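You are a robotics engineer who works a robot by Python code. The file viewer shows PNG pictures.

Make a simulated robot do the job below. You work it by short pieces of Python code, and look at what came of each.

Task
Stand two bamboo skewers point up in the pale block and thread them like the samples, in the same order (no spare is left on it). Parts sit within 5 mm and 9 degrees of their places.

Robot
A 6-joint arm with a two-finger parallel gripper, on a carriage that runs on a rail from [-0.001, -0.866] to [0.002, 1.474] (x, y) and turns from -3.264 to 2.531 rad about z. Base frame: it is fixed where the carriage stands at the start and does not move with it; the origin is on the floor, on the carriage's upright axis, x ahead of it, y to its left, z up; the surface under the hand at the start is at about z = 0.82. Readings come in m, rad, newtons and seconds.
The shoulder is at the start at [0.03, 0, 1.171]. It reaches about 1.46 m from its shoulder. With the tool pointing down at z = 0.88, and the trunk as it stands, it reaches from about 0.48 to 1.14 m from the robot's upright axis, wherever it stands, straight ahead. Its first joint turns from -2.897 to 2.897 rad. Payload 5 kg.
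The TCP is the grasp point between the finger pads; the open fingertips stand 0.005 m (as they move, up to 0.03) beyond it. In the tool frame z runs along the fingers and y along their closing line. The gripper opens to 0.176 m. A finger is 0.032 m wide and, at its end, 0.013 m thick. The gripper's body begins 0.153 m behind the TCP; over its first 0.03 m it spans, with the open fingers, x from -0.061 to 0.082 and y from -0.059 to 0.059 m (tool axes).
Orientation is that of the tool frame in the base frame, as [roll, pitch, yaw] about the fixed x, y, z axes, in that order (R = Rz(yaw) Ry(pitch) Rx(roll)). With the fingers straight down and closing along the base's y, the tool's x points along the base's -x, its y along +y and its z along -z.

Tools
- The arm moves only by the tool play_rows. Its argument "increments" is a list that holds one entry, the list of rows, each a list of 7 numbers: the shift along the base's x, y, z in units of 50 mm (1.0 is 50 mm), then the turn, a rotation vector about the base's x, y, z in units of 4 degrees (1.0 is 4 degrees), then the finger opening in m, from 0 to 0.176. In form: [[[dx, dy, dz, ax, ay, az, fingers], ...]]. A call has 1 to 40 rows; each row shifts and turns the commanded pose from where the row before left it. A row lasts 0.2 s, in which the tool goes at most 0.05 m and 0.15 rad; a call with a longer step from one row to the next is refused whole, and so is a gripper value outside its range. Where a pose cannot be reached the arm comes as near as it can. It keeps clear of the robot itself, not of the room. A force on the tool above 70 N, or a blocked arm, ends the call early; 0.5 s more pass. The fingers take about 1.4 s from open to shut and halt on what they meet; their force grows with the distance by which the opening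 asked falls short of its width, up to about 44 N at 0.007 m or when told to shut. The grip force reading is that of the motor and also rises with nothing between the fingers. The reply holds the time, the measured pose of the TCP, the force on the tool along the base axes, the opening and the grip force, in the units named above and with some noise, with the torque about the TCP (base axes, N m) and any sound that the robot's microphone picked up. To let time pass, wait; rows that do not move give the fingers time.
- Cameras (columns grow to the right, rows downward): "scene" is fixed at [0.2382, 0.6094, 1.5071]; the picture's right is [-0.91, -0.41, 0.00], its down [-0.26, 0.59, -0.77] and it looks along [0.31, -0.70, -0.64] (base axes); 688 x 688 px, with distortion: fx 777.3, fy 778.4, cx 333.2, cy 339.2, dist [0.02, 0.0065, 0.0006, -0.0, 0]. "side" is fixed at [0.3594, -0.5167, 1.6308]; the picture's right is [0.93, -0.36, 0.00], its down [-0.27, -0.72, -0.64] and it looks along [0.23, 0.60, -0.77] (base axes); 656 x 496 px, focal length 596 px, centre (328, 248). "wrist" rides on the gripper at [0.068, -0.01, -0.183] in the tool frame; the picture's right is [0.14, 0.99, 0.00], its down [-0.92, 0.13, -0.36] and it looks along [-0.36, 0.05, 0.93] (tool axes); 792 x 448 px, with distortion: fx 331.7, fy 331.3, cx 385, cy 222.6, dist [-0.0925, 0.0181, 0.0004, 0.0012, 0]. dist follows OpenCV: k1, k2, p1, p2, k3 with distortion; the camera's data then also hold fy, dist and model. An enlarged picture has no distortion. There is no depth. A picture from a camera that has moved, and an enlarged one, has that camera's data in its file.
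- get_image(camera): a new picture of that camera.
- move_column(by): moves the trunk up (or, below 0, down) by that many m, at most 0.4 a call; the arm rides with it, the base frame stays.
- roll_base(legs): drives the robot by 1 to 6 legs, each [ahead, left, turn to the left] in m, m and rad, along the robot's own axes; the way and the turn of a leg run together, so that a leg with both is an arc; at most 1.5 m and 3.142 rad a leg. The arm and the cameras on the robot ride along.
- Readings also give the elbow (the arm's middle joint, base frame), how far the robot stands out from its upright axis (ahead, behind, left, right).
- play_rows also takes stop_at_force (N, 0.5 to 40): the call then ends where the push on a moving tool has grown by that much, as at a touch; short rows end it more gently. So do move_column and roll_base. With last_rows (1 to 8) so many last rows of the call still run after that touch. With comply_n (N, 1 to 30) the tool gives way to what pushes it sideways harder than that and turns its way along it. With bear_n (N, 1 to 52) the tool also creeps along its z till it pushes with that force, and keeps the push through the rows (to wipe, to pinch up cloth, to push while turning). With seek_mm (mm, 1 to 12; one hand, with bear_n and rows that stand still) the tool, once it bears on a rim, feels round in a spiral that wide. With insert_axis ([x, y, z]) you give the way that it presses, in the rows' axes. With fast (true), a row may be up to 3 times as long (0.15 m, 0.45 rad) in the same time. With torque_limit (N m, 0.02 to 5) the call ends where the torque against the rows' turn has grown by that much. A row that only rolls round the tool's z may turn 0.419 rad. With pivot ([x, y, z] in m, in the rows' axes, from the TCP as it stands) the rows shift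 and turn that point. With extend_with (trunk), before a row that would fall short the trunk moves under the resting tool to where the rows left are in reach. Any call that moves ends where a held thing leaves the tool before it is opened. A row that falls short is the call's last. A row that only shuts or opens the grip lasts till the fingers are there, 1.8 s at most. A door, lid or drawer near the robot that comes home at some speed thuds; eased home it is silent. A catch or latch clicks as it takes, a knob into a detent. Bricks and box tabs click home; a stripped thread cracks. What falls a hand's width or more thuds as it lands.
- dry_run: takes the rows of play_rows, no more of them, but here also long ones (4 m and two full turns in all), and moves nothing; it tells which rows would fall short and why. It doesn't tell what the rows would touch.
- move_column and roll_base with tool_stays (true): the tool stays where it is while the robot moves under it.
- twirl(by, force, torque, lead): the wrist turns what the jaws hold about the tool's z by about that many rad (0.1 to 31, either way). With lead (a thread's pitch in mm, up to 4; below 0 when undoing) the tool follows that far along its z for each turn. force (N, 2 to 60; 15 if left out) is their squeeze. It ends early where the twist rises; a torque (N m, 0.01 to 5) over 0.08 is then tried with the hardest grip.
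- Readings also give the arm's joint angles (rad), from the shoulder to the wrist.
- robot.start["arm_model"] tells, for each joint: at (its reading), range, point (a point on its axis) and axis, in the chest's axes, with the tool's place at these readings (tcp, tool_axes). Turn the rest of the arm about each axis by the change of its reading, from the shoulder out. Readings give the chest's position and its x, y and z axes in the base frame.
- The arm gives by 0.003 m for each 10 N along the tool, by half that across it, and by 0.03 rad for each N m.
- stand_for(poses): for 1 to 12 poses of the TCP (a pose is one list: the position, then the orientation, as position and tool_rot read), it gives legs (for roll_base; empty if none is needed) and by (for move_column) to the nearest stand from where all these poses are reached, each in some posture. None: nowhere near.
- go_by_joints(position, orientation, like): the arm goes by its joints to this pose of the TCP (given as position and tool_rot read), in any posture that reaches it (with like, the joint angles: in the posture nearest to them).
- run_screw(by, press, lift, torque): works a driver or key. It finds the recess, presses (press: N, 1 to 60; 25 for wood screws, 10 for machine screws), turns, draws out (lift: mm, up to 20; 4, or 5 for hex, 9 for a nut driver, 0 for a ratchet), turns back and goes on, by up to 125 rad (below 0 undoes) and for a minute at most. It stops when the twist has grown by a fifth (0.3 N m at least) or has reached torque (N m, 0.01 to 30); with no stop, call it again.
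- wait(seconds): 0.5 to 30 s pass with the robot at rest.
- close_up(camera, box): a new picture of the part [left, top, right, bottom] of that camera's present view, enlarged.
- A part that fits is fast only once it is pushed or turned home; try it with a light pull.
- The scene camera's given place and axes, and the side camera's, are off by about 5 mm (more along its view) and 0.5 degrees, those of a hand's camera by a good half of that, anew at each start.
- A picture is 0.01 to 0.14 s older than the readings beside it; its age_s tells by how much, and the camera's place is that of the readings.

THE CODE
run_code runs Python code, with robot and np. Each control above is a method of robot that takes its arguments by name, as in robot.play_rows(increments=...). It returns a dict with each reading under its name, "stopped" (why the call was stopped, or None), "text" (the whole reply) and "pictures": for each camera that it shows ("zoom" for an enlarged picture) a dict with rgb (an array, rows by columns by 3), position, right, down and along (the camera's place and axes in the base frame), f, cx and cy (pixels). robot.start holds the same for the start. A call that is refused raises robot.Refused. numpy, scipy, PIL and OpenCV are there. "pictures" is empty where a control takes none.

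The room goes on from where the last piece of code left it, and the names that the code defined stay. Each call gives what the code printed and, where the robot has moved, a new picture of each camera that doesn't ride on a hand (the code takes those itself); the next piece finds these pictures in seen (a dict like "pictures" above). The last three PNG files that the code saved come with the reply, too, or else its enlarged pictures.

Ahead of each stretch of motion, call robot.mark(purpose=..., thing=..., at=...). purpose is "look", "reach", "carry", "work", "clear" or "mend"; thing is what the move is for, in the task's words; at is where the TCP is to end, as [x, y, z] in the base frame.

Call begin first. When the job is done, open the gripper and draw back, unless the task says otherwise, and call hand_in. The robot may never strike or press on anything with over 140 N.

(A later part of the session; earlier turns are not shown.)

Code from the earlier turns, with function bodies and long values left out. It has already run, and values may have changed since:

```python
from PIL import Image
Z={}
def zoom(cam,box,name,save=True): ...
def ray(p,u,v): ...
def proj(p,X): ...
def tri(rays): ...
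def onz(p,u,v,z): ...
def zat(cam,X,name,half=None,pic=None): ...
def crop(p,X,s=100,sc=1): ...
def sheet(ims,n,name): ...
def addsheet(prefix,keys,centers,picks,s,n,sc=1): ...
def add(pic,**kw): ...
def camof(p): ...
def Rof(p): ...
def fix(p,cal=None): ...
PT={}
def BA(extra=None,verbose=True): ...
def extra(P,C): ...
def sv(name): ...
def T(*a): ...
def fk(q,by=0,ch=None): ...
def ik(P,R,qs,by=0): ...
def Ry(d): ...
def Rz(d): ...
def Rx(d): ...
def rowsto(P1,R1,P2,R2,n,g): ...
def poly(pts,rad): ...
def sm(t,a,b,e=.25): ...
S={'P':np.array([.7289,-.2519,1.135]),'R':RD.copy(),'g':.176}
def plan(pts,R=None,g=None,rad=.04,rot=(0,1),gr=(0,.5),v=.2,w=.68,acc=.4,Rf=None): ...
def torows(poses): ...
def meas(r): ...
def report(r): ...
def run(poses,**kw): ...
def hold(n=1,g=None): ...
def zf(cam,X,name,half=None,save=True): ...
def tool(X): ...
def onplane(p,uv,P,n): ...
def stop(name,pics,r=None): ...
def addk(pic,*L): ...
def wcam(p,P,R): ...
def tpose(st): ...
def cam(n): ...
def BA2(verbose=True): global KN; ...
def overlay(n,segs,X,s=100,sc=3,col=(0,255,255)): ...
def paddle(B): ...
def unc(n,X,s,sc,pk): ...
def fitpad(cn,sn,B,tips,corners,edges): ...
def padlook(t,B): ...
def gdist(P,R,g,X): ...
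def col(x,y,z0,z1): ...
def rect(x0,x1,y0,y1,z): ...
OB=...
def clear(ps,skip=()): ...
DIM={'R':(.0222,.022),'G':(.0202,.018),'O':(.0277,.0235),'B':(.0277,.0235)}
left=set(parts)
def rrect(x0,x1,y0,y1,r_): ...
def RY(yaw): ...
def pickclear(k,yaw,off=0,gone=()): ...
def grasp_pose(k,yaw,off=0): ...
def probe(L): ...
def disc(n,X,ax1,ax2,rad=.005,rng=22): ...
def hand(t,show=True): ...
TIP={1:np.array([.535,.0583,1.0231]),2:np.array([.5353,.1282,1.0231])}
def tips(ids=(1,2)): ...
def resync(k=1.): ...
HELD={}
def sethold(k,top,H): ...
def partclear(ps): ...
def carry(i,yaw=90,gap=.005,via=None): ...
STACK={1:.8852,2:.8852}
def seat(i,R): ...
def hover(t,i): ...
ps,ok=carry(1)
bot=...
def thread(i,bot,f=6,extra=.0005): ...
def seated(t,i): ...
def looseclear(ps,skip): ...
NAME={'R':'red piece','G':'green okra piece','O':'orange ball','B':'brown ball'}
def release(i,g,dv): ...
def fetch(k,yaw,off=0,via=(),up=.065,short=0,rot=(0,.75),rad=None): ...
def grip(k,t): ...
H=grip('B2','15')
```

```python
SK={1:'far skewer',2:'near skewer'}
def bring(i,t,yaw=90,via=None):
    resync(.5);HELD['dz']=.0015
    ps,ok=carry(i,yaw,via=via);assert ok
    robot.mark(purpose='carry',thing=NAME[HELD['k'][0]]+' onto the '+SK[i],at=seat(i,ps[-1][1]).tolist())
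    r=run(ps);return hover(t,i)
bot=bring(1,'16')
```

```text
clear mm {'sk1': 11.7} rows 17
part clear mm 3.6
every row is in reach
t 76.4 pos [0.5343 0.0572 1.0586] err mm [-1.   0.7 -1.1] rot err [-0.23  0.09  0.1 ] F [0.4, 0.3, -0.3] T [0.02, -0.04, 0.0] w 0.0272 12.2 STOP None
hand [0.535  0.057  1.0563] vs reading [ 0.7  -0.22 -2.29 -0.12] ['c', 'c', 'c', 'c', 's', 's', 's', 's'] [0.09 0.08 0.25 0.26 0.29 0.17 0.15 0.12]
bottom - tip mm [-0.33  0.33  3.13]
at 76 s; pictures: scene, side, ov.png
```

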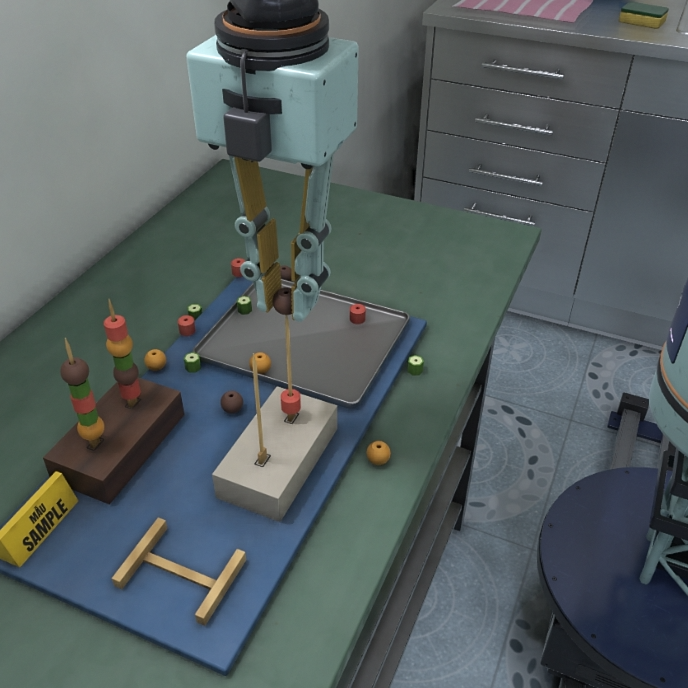

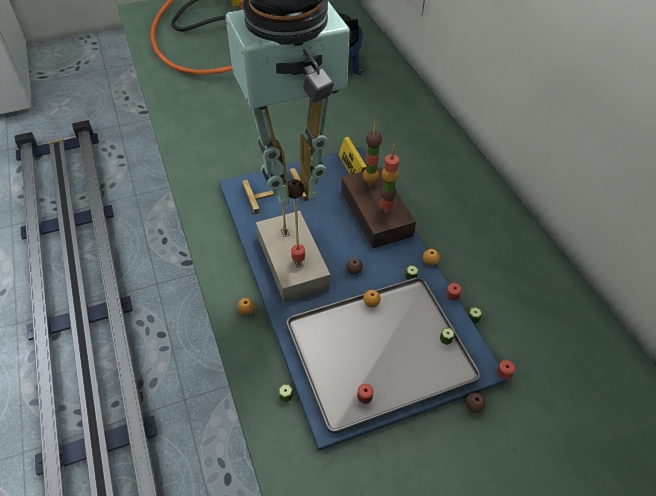

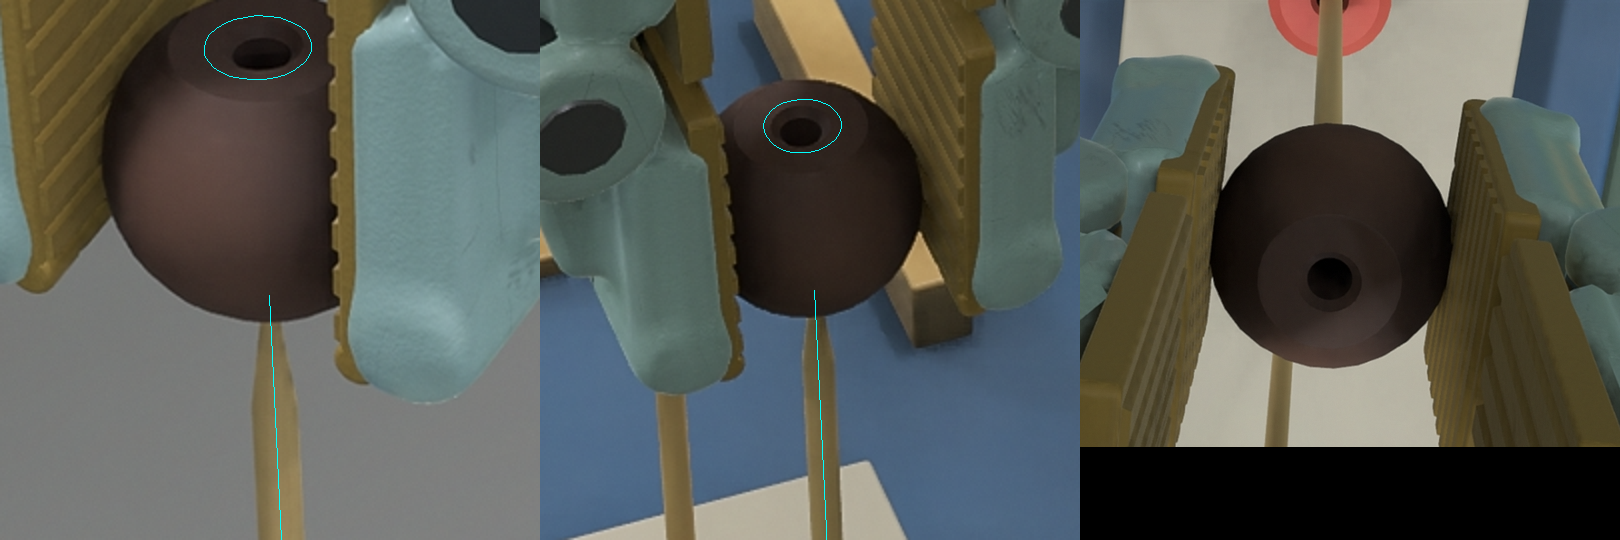

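```python
r=thread(1,bot);seated('17',1)
```

```text
t 82.4 pos [0.5364 0.0559 0.94  ] err mm [ 1.  -0.6 -0.2] rot err [-0.11  0.21  0.1 ] F [0.5, 0.1, -0.1] T [-0.02, 0.01, 0.02] w 0.0272 12.7 STOP None
hand [0.5365 0.0561 0.9378] vs reading [ 0.1   0.16 -2.24 -0.15] ['c', 'c', 'c', 's', 's', 's', 's'] [0.11 0.28 0.28 0.16 0.19 0.16 0.16]
bottom [0.5364 0.0574 0.9076] above seat mm 0.44
at 82 s; pictures: scene, side, ov.png
```

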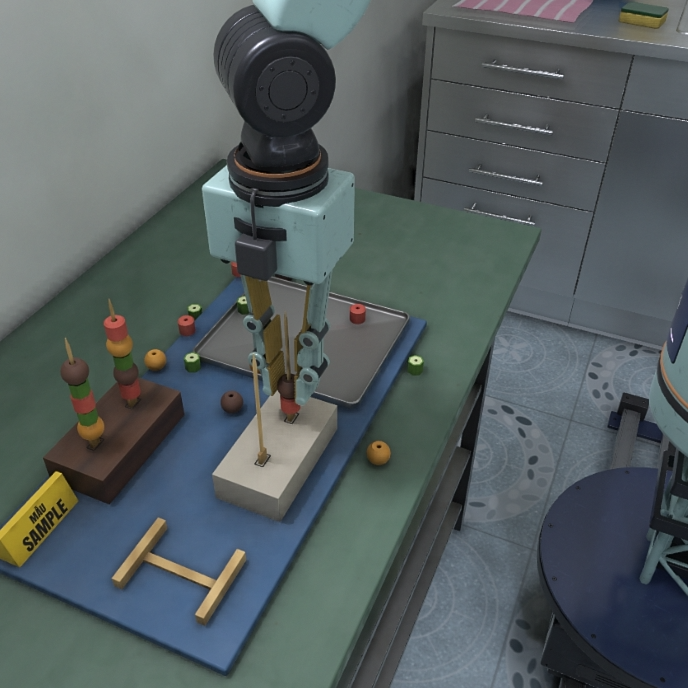

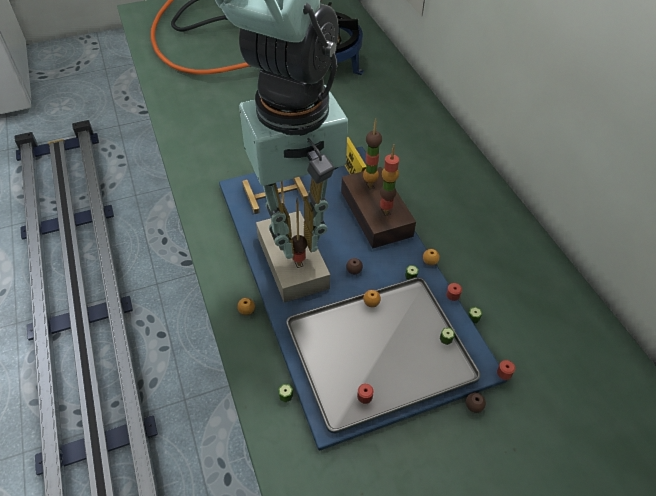

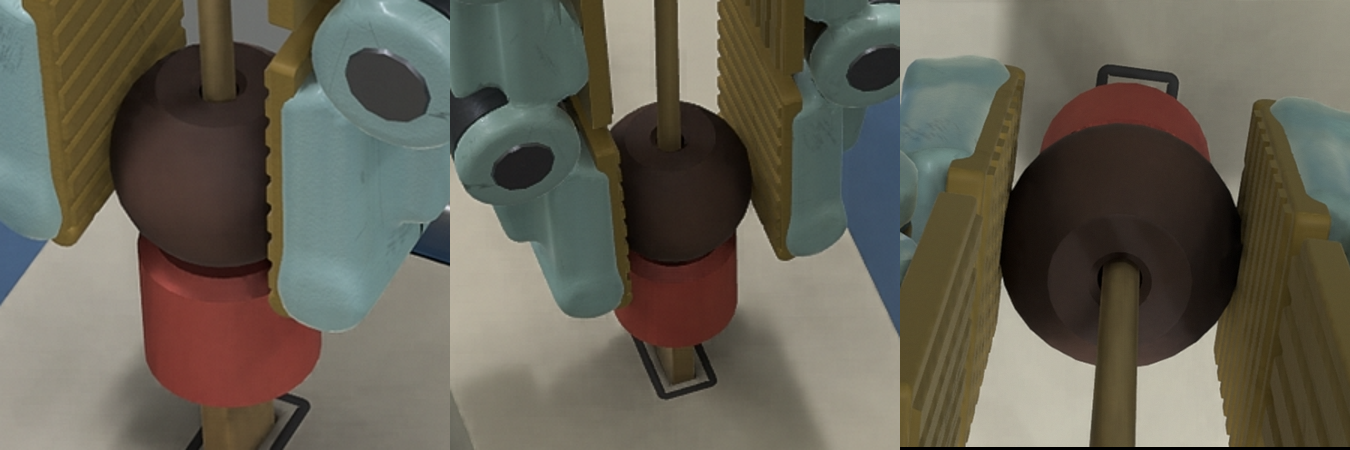

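```python
release(1,.0397,np.array([0,-.038,.003]))
resync(.5)
fetch('G2',180,off=.006,short=.021,rot=(.1,.88))
H=hand('18');print(H-grasp_pose('G2',180,.006)[0]);zoom('wrist',[300,150,470,246],'w18');sv('c18')
```

```text
clear mm {'pale': 39.2, 'sk1': 17.5, 'onR1': 9.1, 'onB2': 5.9} rows 5
t 84.1 pos [0.5356 0.0191 0.9447] err mm [0.2 0.6 1.5] rot err [ 0.   -0.26  0.1 ] F [-1.1, -0.7, 0.6] T [0.06, -0.03, -0.01] w 0.0391 0.0 STOP None
clear mm {'sk1': 24.4, 'onR1': 18.5, 'onB2': 14.5} rows 19
loose {'G2': 8.7}
every row is in reach
t 88.1 pos [ 0.7007 -0.1372  0.8882] err mm [-0.8 -1.2 -1.2] rot err [0.32 0.06 0.17] F [0.2, -0.6, -0.3] T [-0.02, -0.03, 0.0] w 0.0322 0.1 STOP None
hand [ 0.7002 -0.1373  0.8854] vs reading [-0.5  -0.1  -2.84  0.29] ['c', 'c', 'c', 'c', 's', 's', 's', 's'] [0.21 0.14 0.19 0.08 0.11 0.18 0.07 0.19]
[-0.0013 -0.0013  0.017 ]
w18 (447, 792, 3) 1527.2 396.5 338.4
at 88 s; pictures: scene, side, w18.png, c18.png
```

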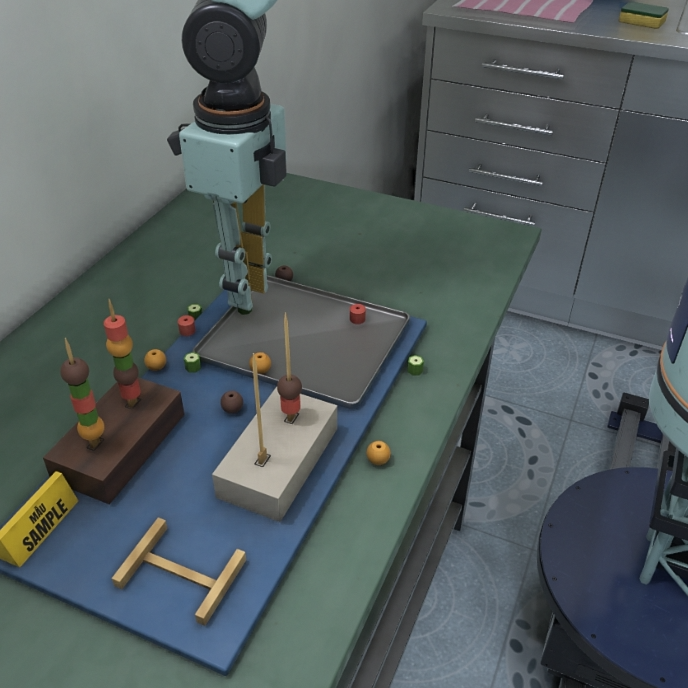

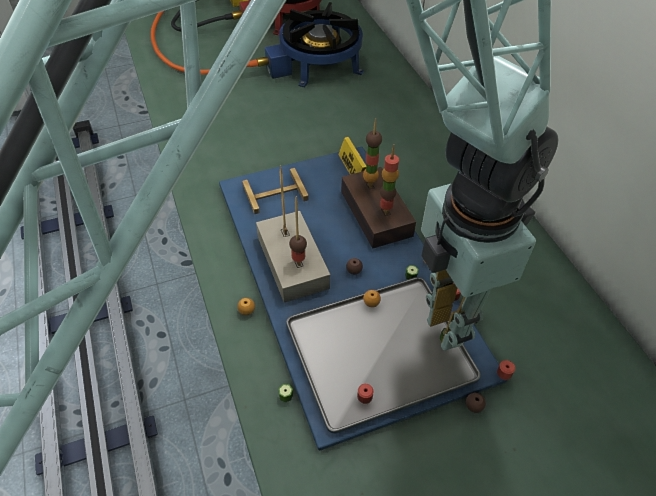

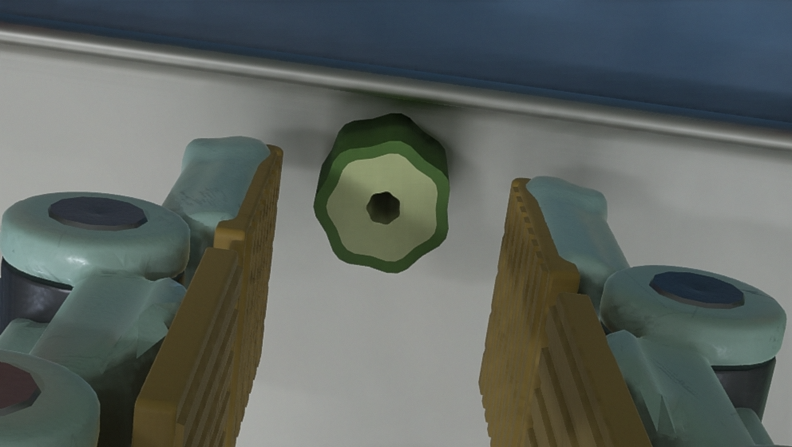

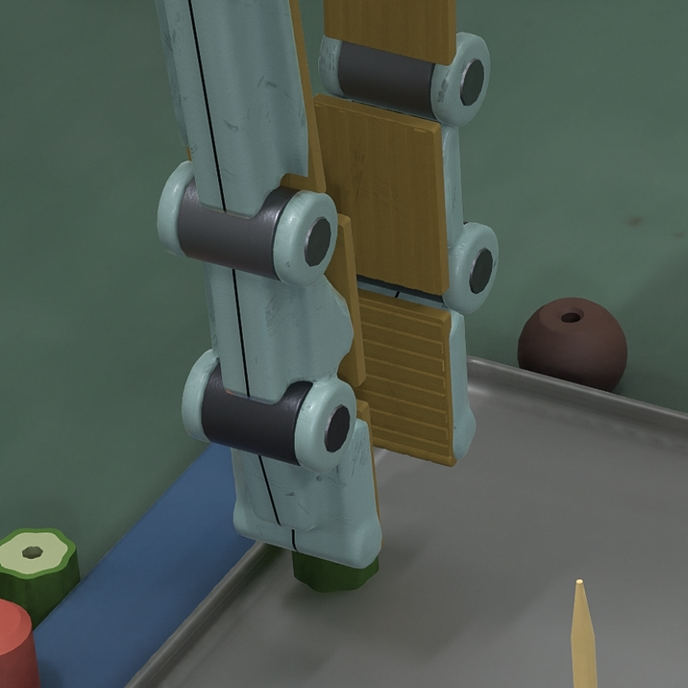

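```python
r=run(plan([S['P']+[.001,.001,-.0195]],v=.05,acc=.12))
H=grip('G2','19');tips()
```

```text
t 89.5 pos [ 0.7021 -0.1357  0.8694] err mm [-0.4 -0.7 -0.5] rot err [ 0.32 -0.06  0.17] F [0.2, 0.2, 0.1] T [-0.02, 0.01, 0.01] w 0.0322 0.0 STOP None
t 90.3 pos [ 0.702  -0.1357  0.8694] err mm [-0.5 -0.7 -0.5] rot err [ 0.32 -0.06  0.17] F [0.3, -0.1, -0.4] T [0.04, -0.02, 0.0] w 0.0199 16.9 STOP None
hand [ 0.7015 -0.1367  0.8667] vs reading [-0.54 -0.97 -2.68  0.05] ['c', 'c', 'c', 'c', 's', 's', 's', 's'] [0.16 0.11 0.14 0.04 0.1  0.12 0.14 0.21]
in hand [ 6.   -0.   13.64] moved [ 0.  -0.6 -0. ]
tip 1 [0.5352 0.0582 1.023 ] [0.08 0.08]
tip 2 [0.5355 0.1278 1.0232] [0.1 0.1]
at 90 s; pictures: scene, side, ov.png
```

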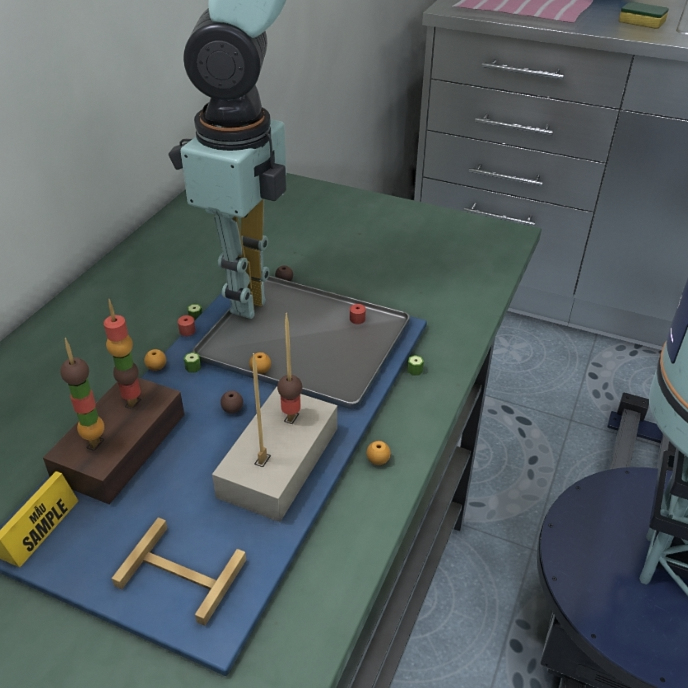

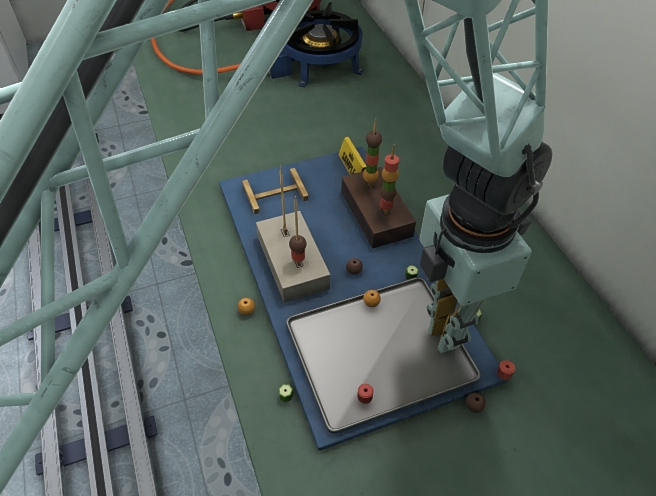

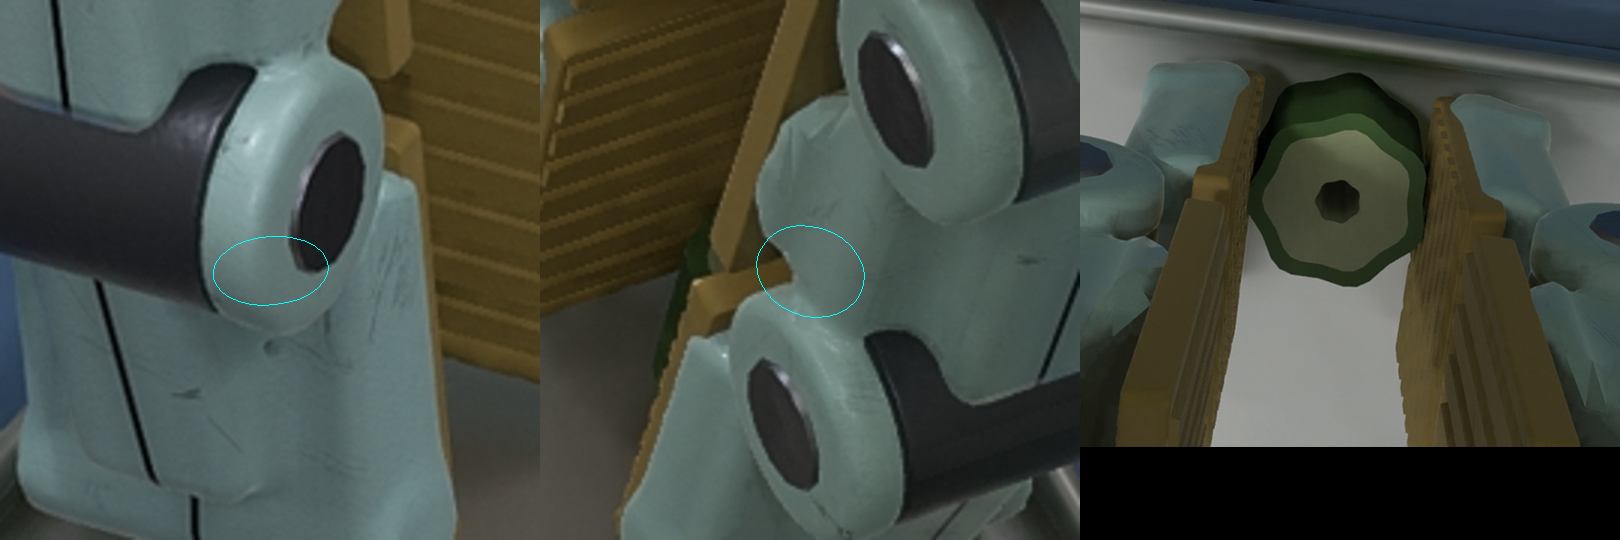

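```python
def inhand(uv,z): return onplane(wcam(Z['wh'],np.zeros(3),np.eye(3)),uv,np.array([0,0,z+.002]),np.array([0,0,1.]))-[0,0,.002]
print(inhand((352.5,264),.00831),inhand((350.5,281),.00662),inhand((357,201.5),.01364))
bot=bring(1,'20',yaw=115.7)
```

```text
[0.0002 0.0003 0.0083] [-0.0011  0.0002  0.0066] [0.0057 0.     0.0136]
clear mm {'sk1': 9.8} rows 17
part clear mm 3.5
every row is in reach
t 94.1 pos [0.5333 0.0636 1.0597] err mm [ 0.7 -0.  -1.5] rot err [-0.19 -0.13  0.24] F [-0.3, -0.1, -0.4] T [0.04, -0.01, 0.0] w 0.0199 16.7 STOP None
hand [0.5339 0.063  1.0576] vs reading [ 0.61 -0.58 -2.09 -0.09] ['c', 'c', 'c', 'c', 's', 's', 's', 's'] [0.06 0.21 0.09 0.41 0.11 0.35 0.11 0.16]
bottom - tip mm [ 1.39 -0.72  2.97]
at 94 s; pictures: scene, side, ov.png
```

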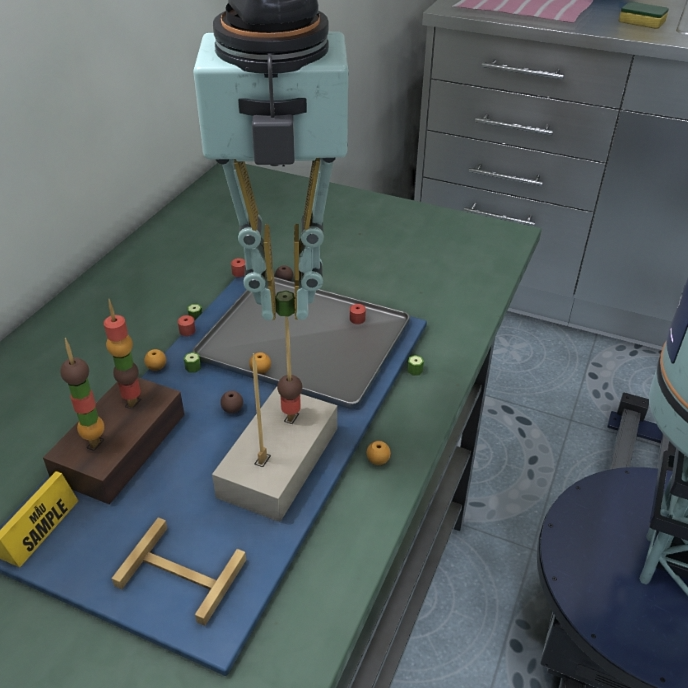

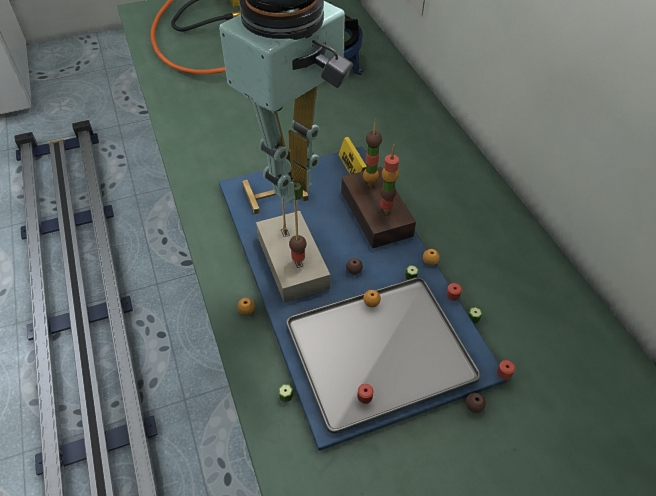

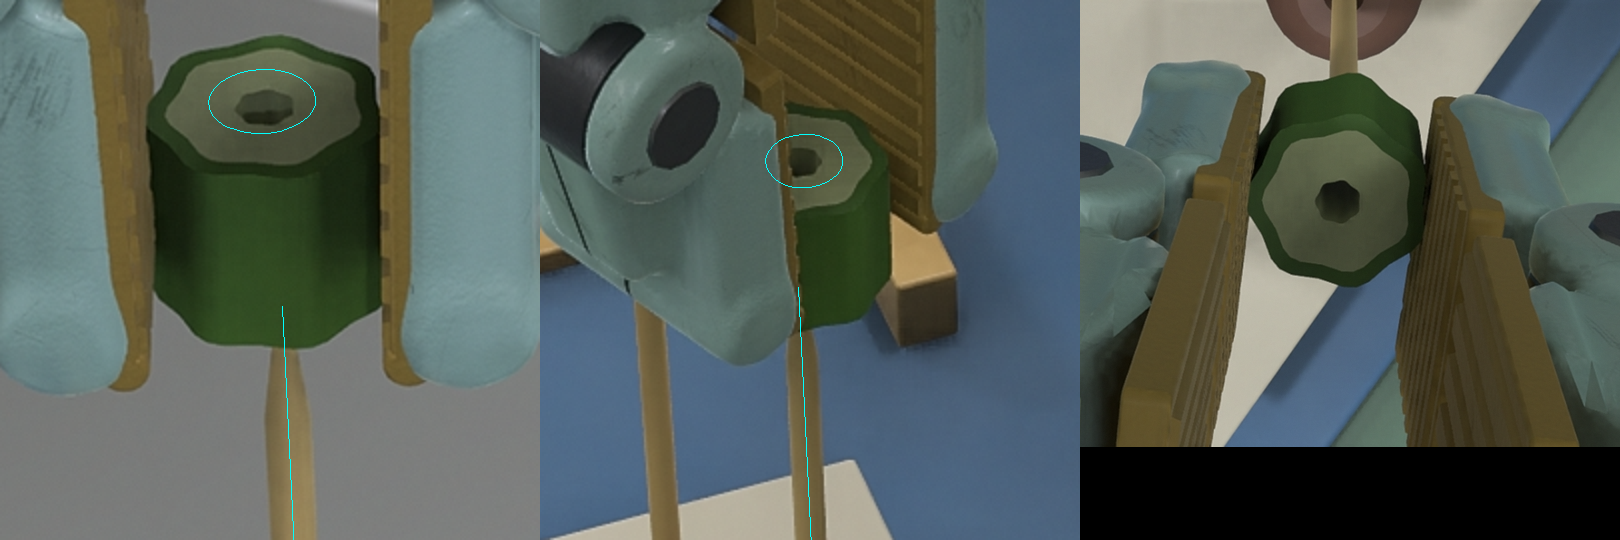

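```python
def thread(i,bot,f=6,extra=.0005):
    d=(TIP[i]-bot)*[1,1,0];P=S['P'].copy();R=S['R'].copy()
    e=(PT['S%d'%i]-TIP[i])*[1,1,0]*(1.023-STACK[i])/.16
    end=P+d+e-[0,0,bot[2]-STACK[i]+extra]
    ps=plan([P+d-[0,0,max(.001,(bot[2]-TIP[i][2])*.5)],end],rad=.001,v=.025,acc=.035)
    print('clear',clear(ps))
    r=run(ps,stop_at_force=f)
    if r['stopped']:
        z=S['P'][2];S['P']=P+d+e*np.clip((P[2]-z)/(P[2]-end[2]),0,1);S['P'][2]=z;S['R']=R
    return r
HELD['top']=np.array([.0057,.0001,.0138])
r=thread(1,bot+[-.0002,.0003,-.0002]);seated('21',1)
```

```text
clear mm {'sk1': 5.6, 'sk2': 35.8, 'onR1': 28.4, 'onB2': 4.9} rows 23
clear 4.9
t 98.9 pos [0.5307 0.0638 0.9659] err mm [-0.6 -0.3  0.3] rot err [-0.29 -0.18  0.24] F [0.2, -0.6, 1.1] T [0.02, -0.03, 0.01] w 0.0199 16.8 STOP None
hand [0.5318 0.0635 0.9637] vs reading [ 1.14 -0.28 -2.21 -0.  ] ['c', 'c', 'c', 'c', 's', 's', 's', 's'] [0.12 0.2  0.06 0.4  0.14 0.27 0.2  0.17]
bottom [0.5343 0.0582 0.9319] above seat mm 1.23
at 99 s; pictures: scene, side, ov.png
```

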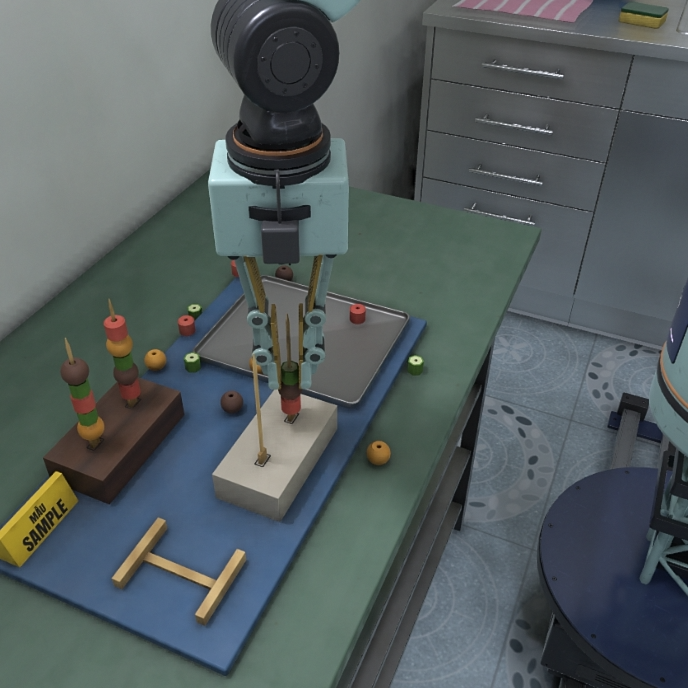

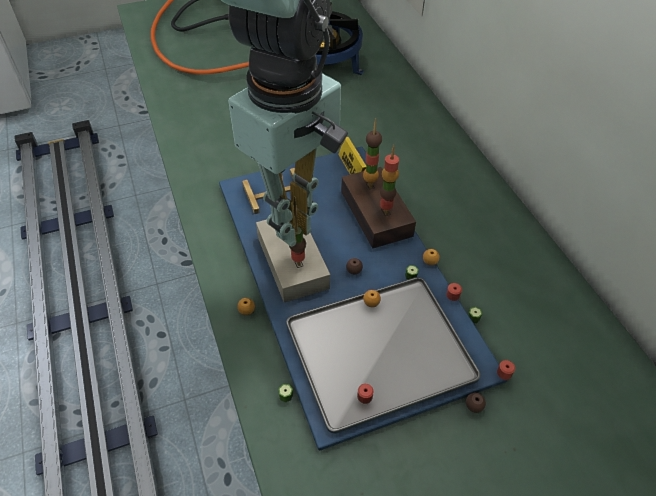

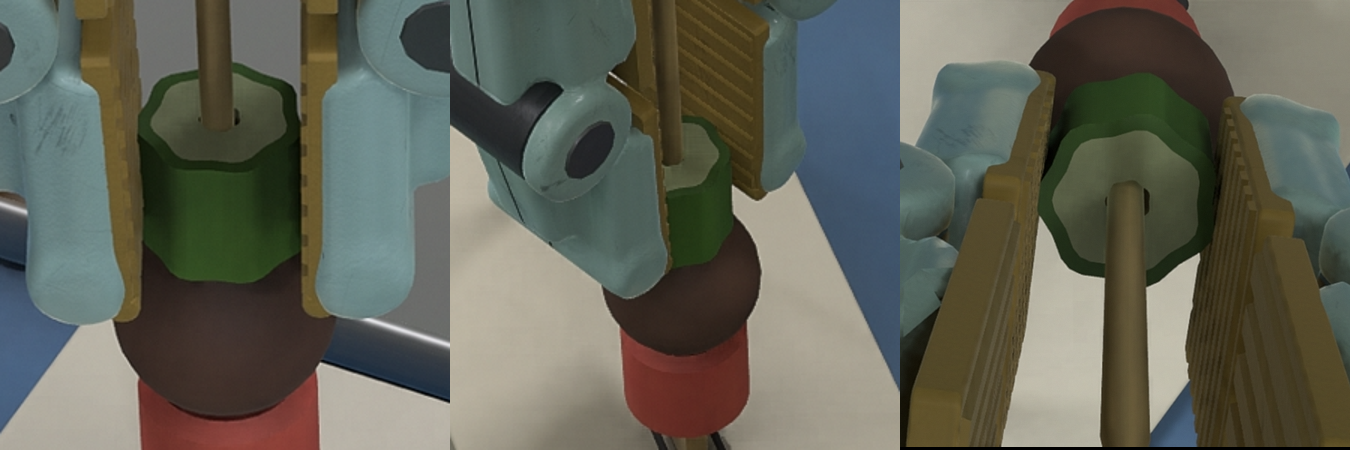

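```python
release(1,.0397,S['R'][:,0]*[.04,.04,0]+[0,0,.003])
resync(.5)
fetch('O2',60,via=[[.64,-.02,.955]],up=.07,rot=(.1,.75))
H=grip('O2','22');tips()
```

```text
clear mm {'sk1': 17.2, 'sk2': 35.8, 'onR1': 29.5, 'onB2': 7.1, 'onG2': 8.9} rows 5
t 100.8 pos [0.5499 0.0269 0.9693] err mm [ 1.3 -1.2  0.7] rot err [-0.09 -0.21  0.24] F [0.8, -0.7, -0.3] T [0.01, -0.05, -0.01] w 0.0392 0.0 STOP None
clear mm {'sampB': 9.5, 'dark': 18.8, 'sk1': 23.6, 'onR1': 35.4, 'onB2': 15.9, 'onG2': 17.4} rows 15
loose {'O2': 6.1, 'G1': 12.0}
every row is in reach
t 104.2 pos [0.756  0.0129 0.8635] err mm [-0.5 -0.  -1.9] rot err [-0.08  0.09  0.08] F [-0.1, 0.7, -0.2] T [0.02, 0.0, 0.03] w 0.0392 0.0 STOP None
t 104.8 pos [0.7559 0.0136 0.8651] err mm [-0.6  0.7 -0.3] rot err [-0.08  0.09  0.08] F [-0.1, 0.0, 0.5] T [0.0, -0.02, 0.03] w 0.0266 11.3 STOP None
hand [0.7559 0.013  0.862 ] vs reading [-0.02 -0.58 -3.12 -0.07] ['c', 'c', 's', 's', 's', 's'] [0.29 0.53 0.28 0.34 0.34 0.17]
in hand [-0.22  0.    7.84] moved [-0.52  0.3   0.  ]
tip 1 [0.5354 0.0582 1.023 ] [0.07 0.07]
tip 2 [0.5355 0.1278 1.0232] [0.09 0.09]
at 105 s; pictures: scene, side, ov.png
```

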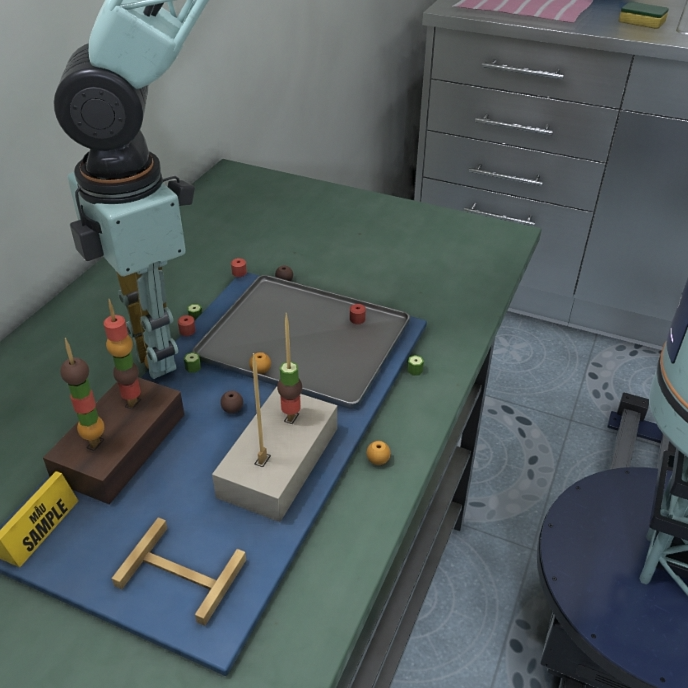

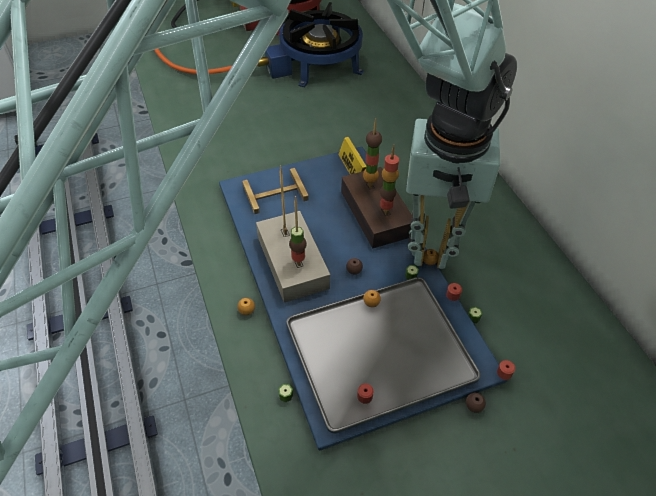

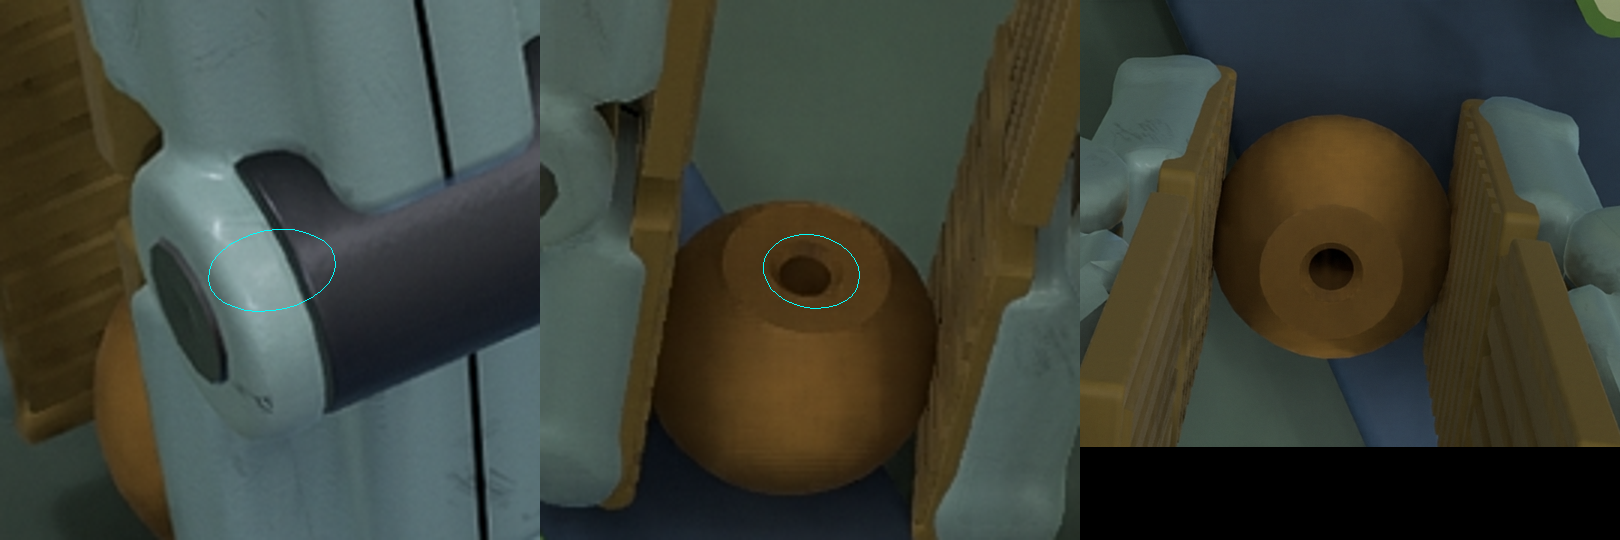

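```python
HELD['top']=inhand((352,271),HELD['top'][2]);print(HELD['top'])
bot=bring(1,'23',yaw=90,via=[.63,.02])
```

```text
[-0.0004  0.0003  0.0078]
clear mm {'sampB': 9.1, 'dark': 22.3, 'sk1': 12.0} rows 15
part clear mm 3.5
every row is in reach
t 108.2 pos [0.5357 0.0572 1.06  ] err mm [-0.  -0.6 -0.9] rot err [-0.23 -0.15 -0.01] F [-0.2, -0.5, 0.0] T [0.01, -0.03, -0.03] w 0.0266 11.7 STOP None
hand [0.537  0.0571 1.0573] vs reading [ 1.28 -0.1  -2.74 -0.04] ['c', 'c', 'c', 'c', 's', 's', 's', 's'] [0.19 0.13 0.29 0.32 0.31 0.26 0.25 0.14]
bottom - tip mm [ 1.34 -0.83  2.88]
at 108 s; pictures: scene, side, ov.png
```

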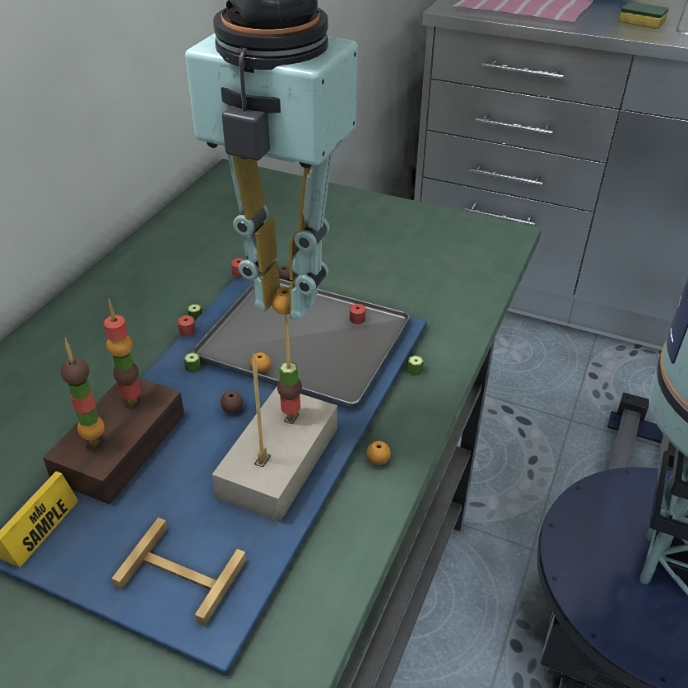

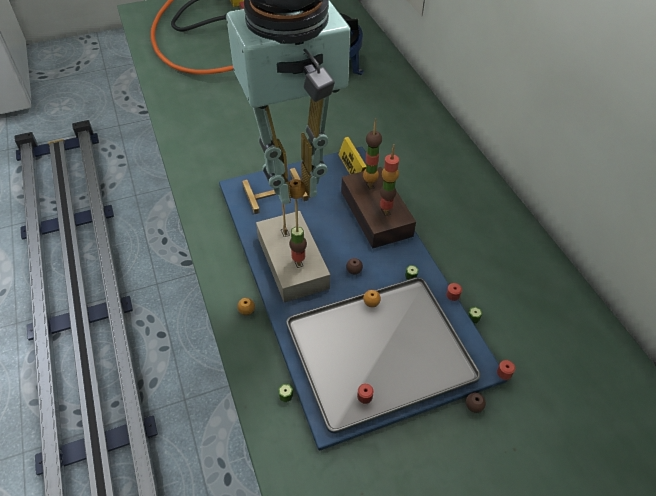

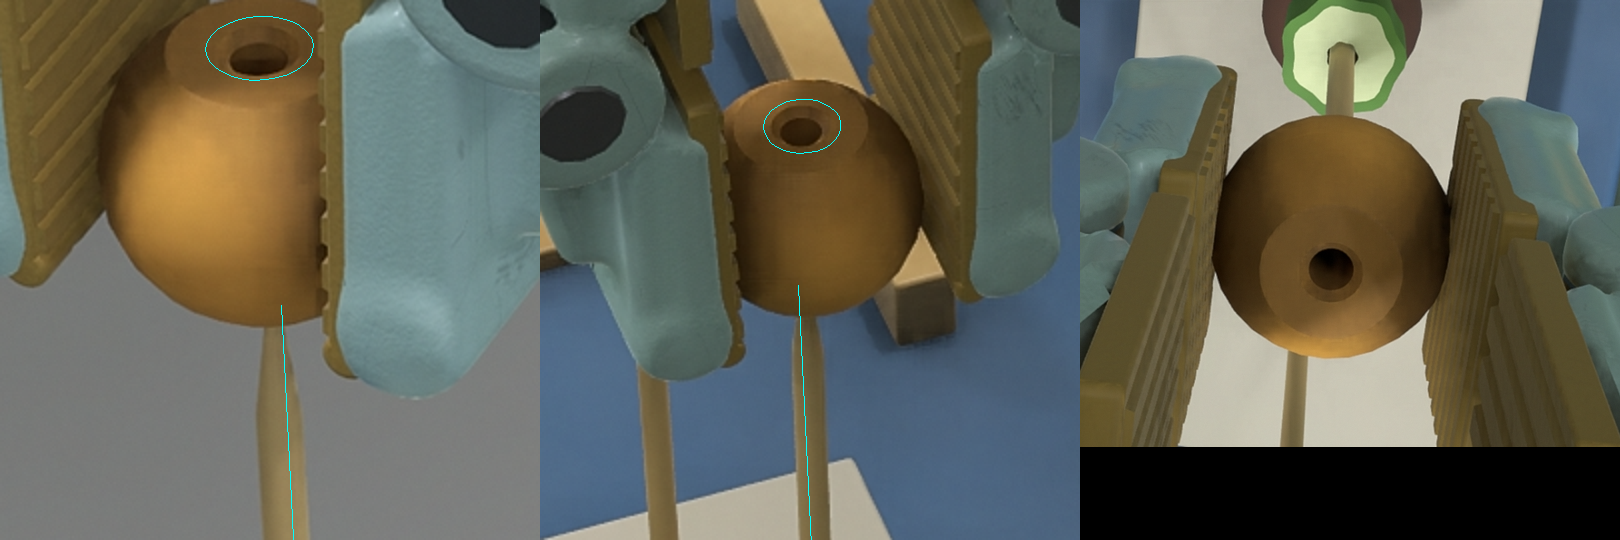

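```python
def tipshift(i,dsc,dsd):
    A_=[]
    for n in ['hscene','hside']:
        p=cam(n);u=proj(p,TIP[i]);dz=proj(p,TIP[i]-[0,0,.01])-u
        A_.append([(lambda q:q[0]-q[1]*dz[0]/dz[1])(proj(p,TIP[i]+e)-u)*2 for e in np.eye(3)[:2]*.001])
    d=np.linalg.solve(A_,[dsc,dsd]);TIP[i]=TIP[i]+np.r_[d,0]/1000;print('tip shift mm',d,TIP[i])
tipshift(1,-11,5)
STACK[1]=.9495
r=thread(1,bot);seated('24',1)
```

```text
tip shift mm [0.7772 0.5289] [0.5362 0.0587 1.023 ]
clear mm {'sk1': 9.6, 'onB2': 23.3, 'onG2': 5.5} rows 20
clear 5.5
t 112.5 pos [0.5338 0.058  0.9847] err mm [-0.8 -1.   0.7] rot err [-0.11 -0.03 -0.01] F [0.0, 0.0, 0.0] T [0.01, -0.03, 0.01] w 0.0266 11.0 STOP None
hand [0.5353 0.0586 0.9814] vs reading [ 1.47  0.65 -3.34 -0.06] ['c', 'c', 'c', 'c', 's', 's', 's', 's'] [0.1  0.09 0.22 0.33 0.28 0.28 0.14 0.07]
bottom [0.535 0.059 0.95 ] above seat mm 0.52
at 113 s; pictures: scene, side, ov.png
```

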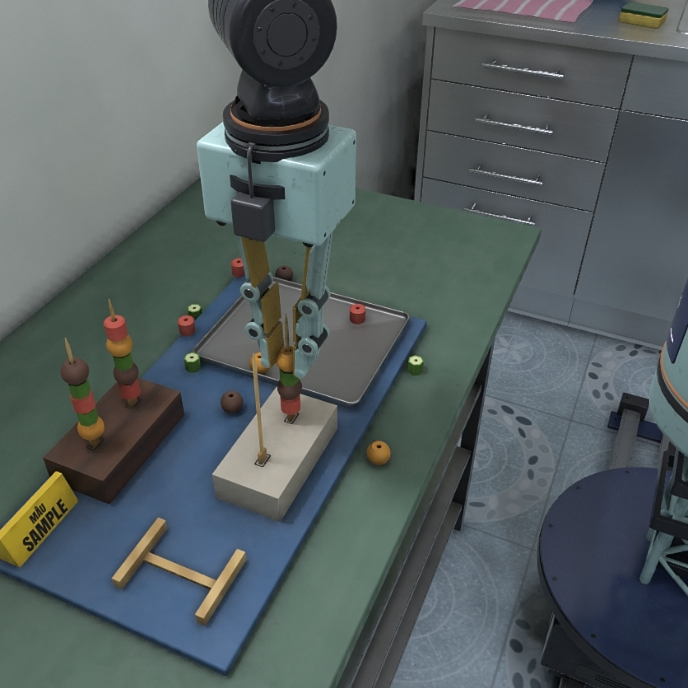

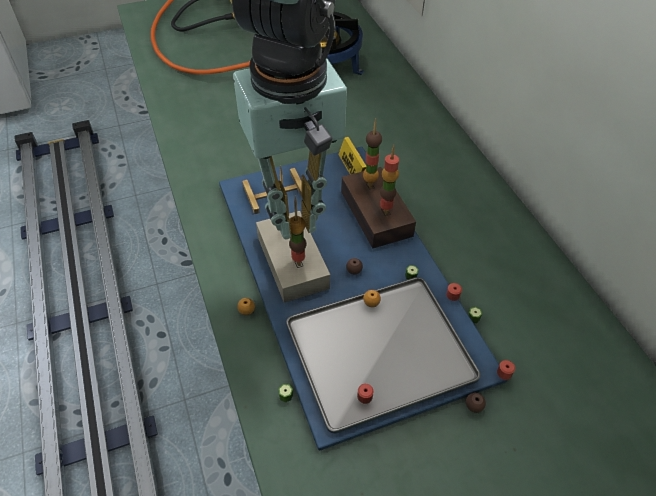

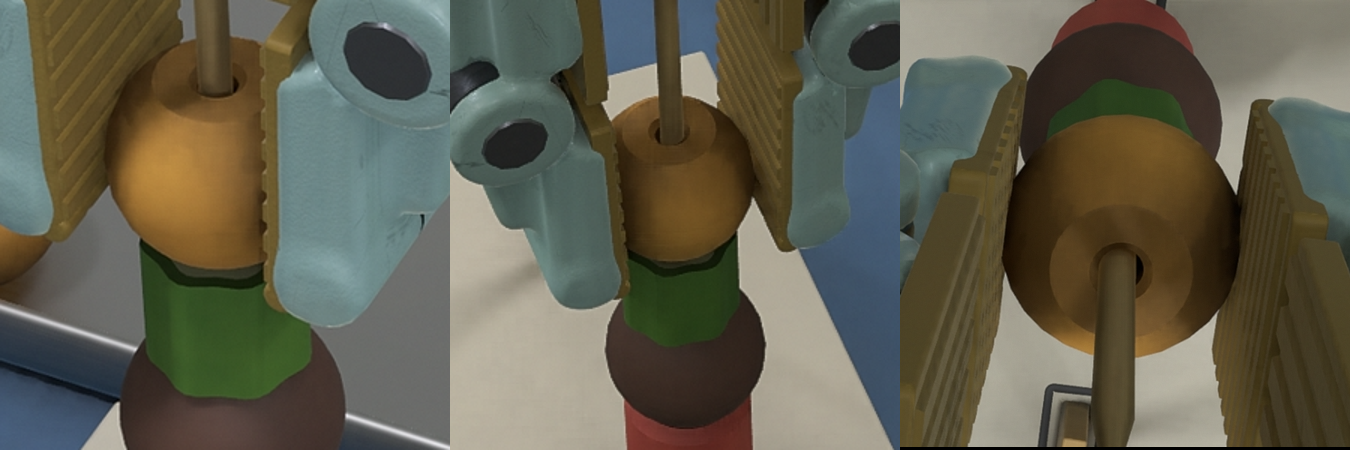

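```python
STACK[1]=.9487
release(1,.0397,np.array([0,-.038,.002]))
resync(.5)
fetch('R2',90,up=.07)
H=grip('R2','25');tips()
```

```text
clear mm {'sk1': 17.4, 'onB2': 23.9, 'onG2': 10.7, 'onO2': 5.6} rows 5
t 114.4 pos [0.5361 0.021  0.987 ] err mm [1.5 0.  1. ] rot err [ 0.    0.03 -0.01] F [-0.3, -0.7, 0.5] T [0.01, -0.01, 0.01] w 0.0396 0.0 STOP None
clear mm {'sk1': 23.9, 'onB2': 29.2, 'onG2': 19.3, 'onO2': 14.1} rows 13
loose {'R2': 6.0}
every row is in reach
t 117.5 pos [ 0.5525 -0.1808  0.8671] err mm [ 0.3 -0.3 -2. ] rot err [-0.11  0.15 -0.01] F [-0.1, 0.7, -0.2] T [0.02, 0.02, -0.01] w 0.0337 0.1 STOP None
t 118.4 pos [ 0.5524 -0.1808  0.8673] err mm [ 0.2 -0.3 -1.8] rot err [-0.11  0.03 -0.01] F [-0.4, 0.9, 0.2] T [0.01, -0.07, -0.01] w 0.0225 21.3 STOP None
hand [ 0.5523 -0.1813  0.8642] vs reading [-0.15 -0.46 -3.08  0.01] ['c', 'c', 'c', 'c', 's', 's', 's', 's'] [0.1  0.06 0.18 0.2  0.15 0.22 0.23 0.18]
in hand [-0.78 -0.    7.39] moved [ 0.06 -0.   -0.  ]
tip 1 [0.5372 0.0581 1.023 ] [0.06 0.06]
tip 2 [0.5355 0.1278 1.0232] [0.1 0.1]
at 118 s; pictures: scene, side, ov.png
```

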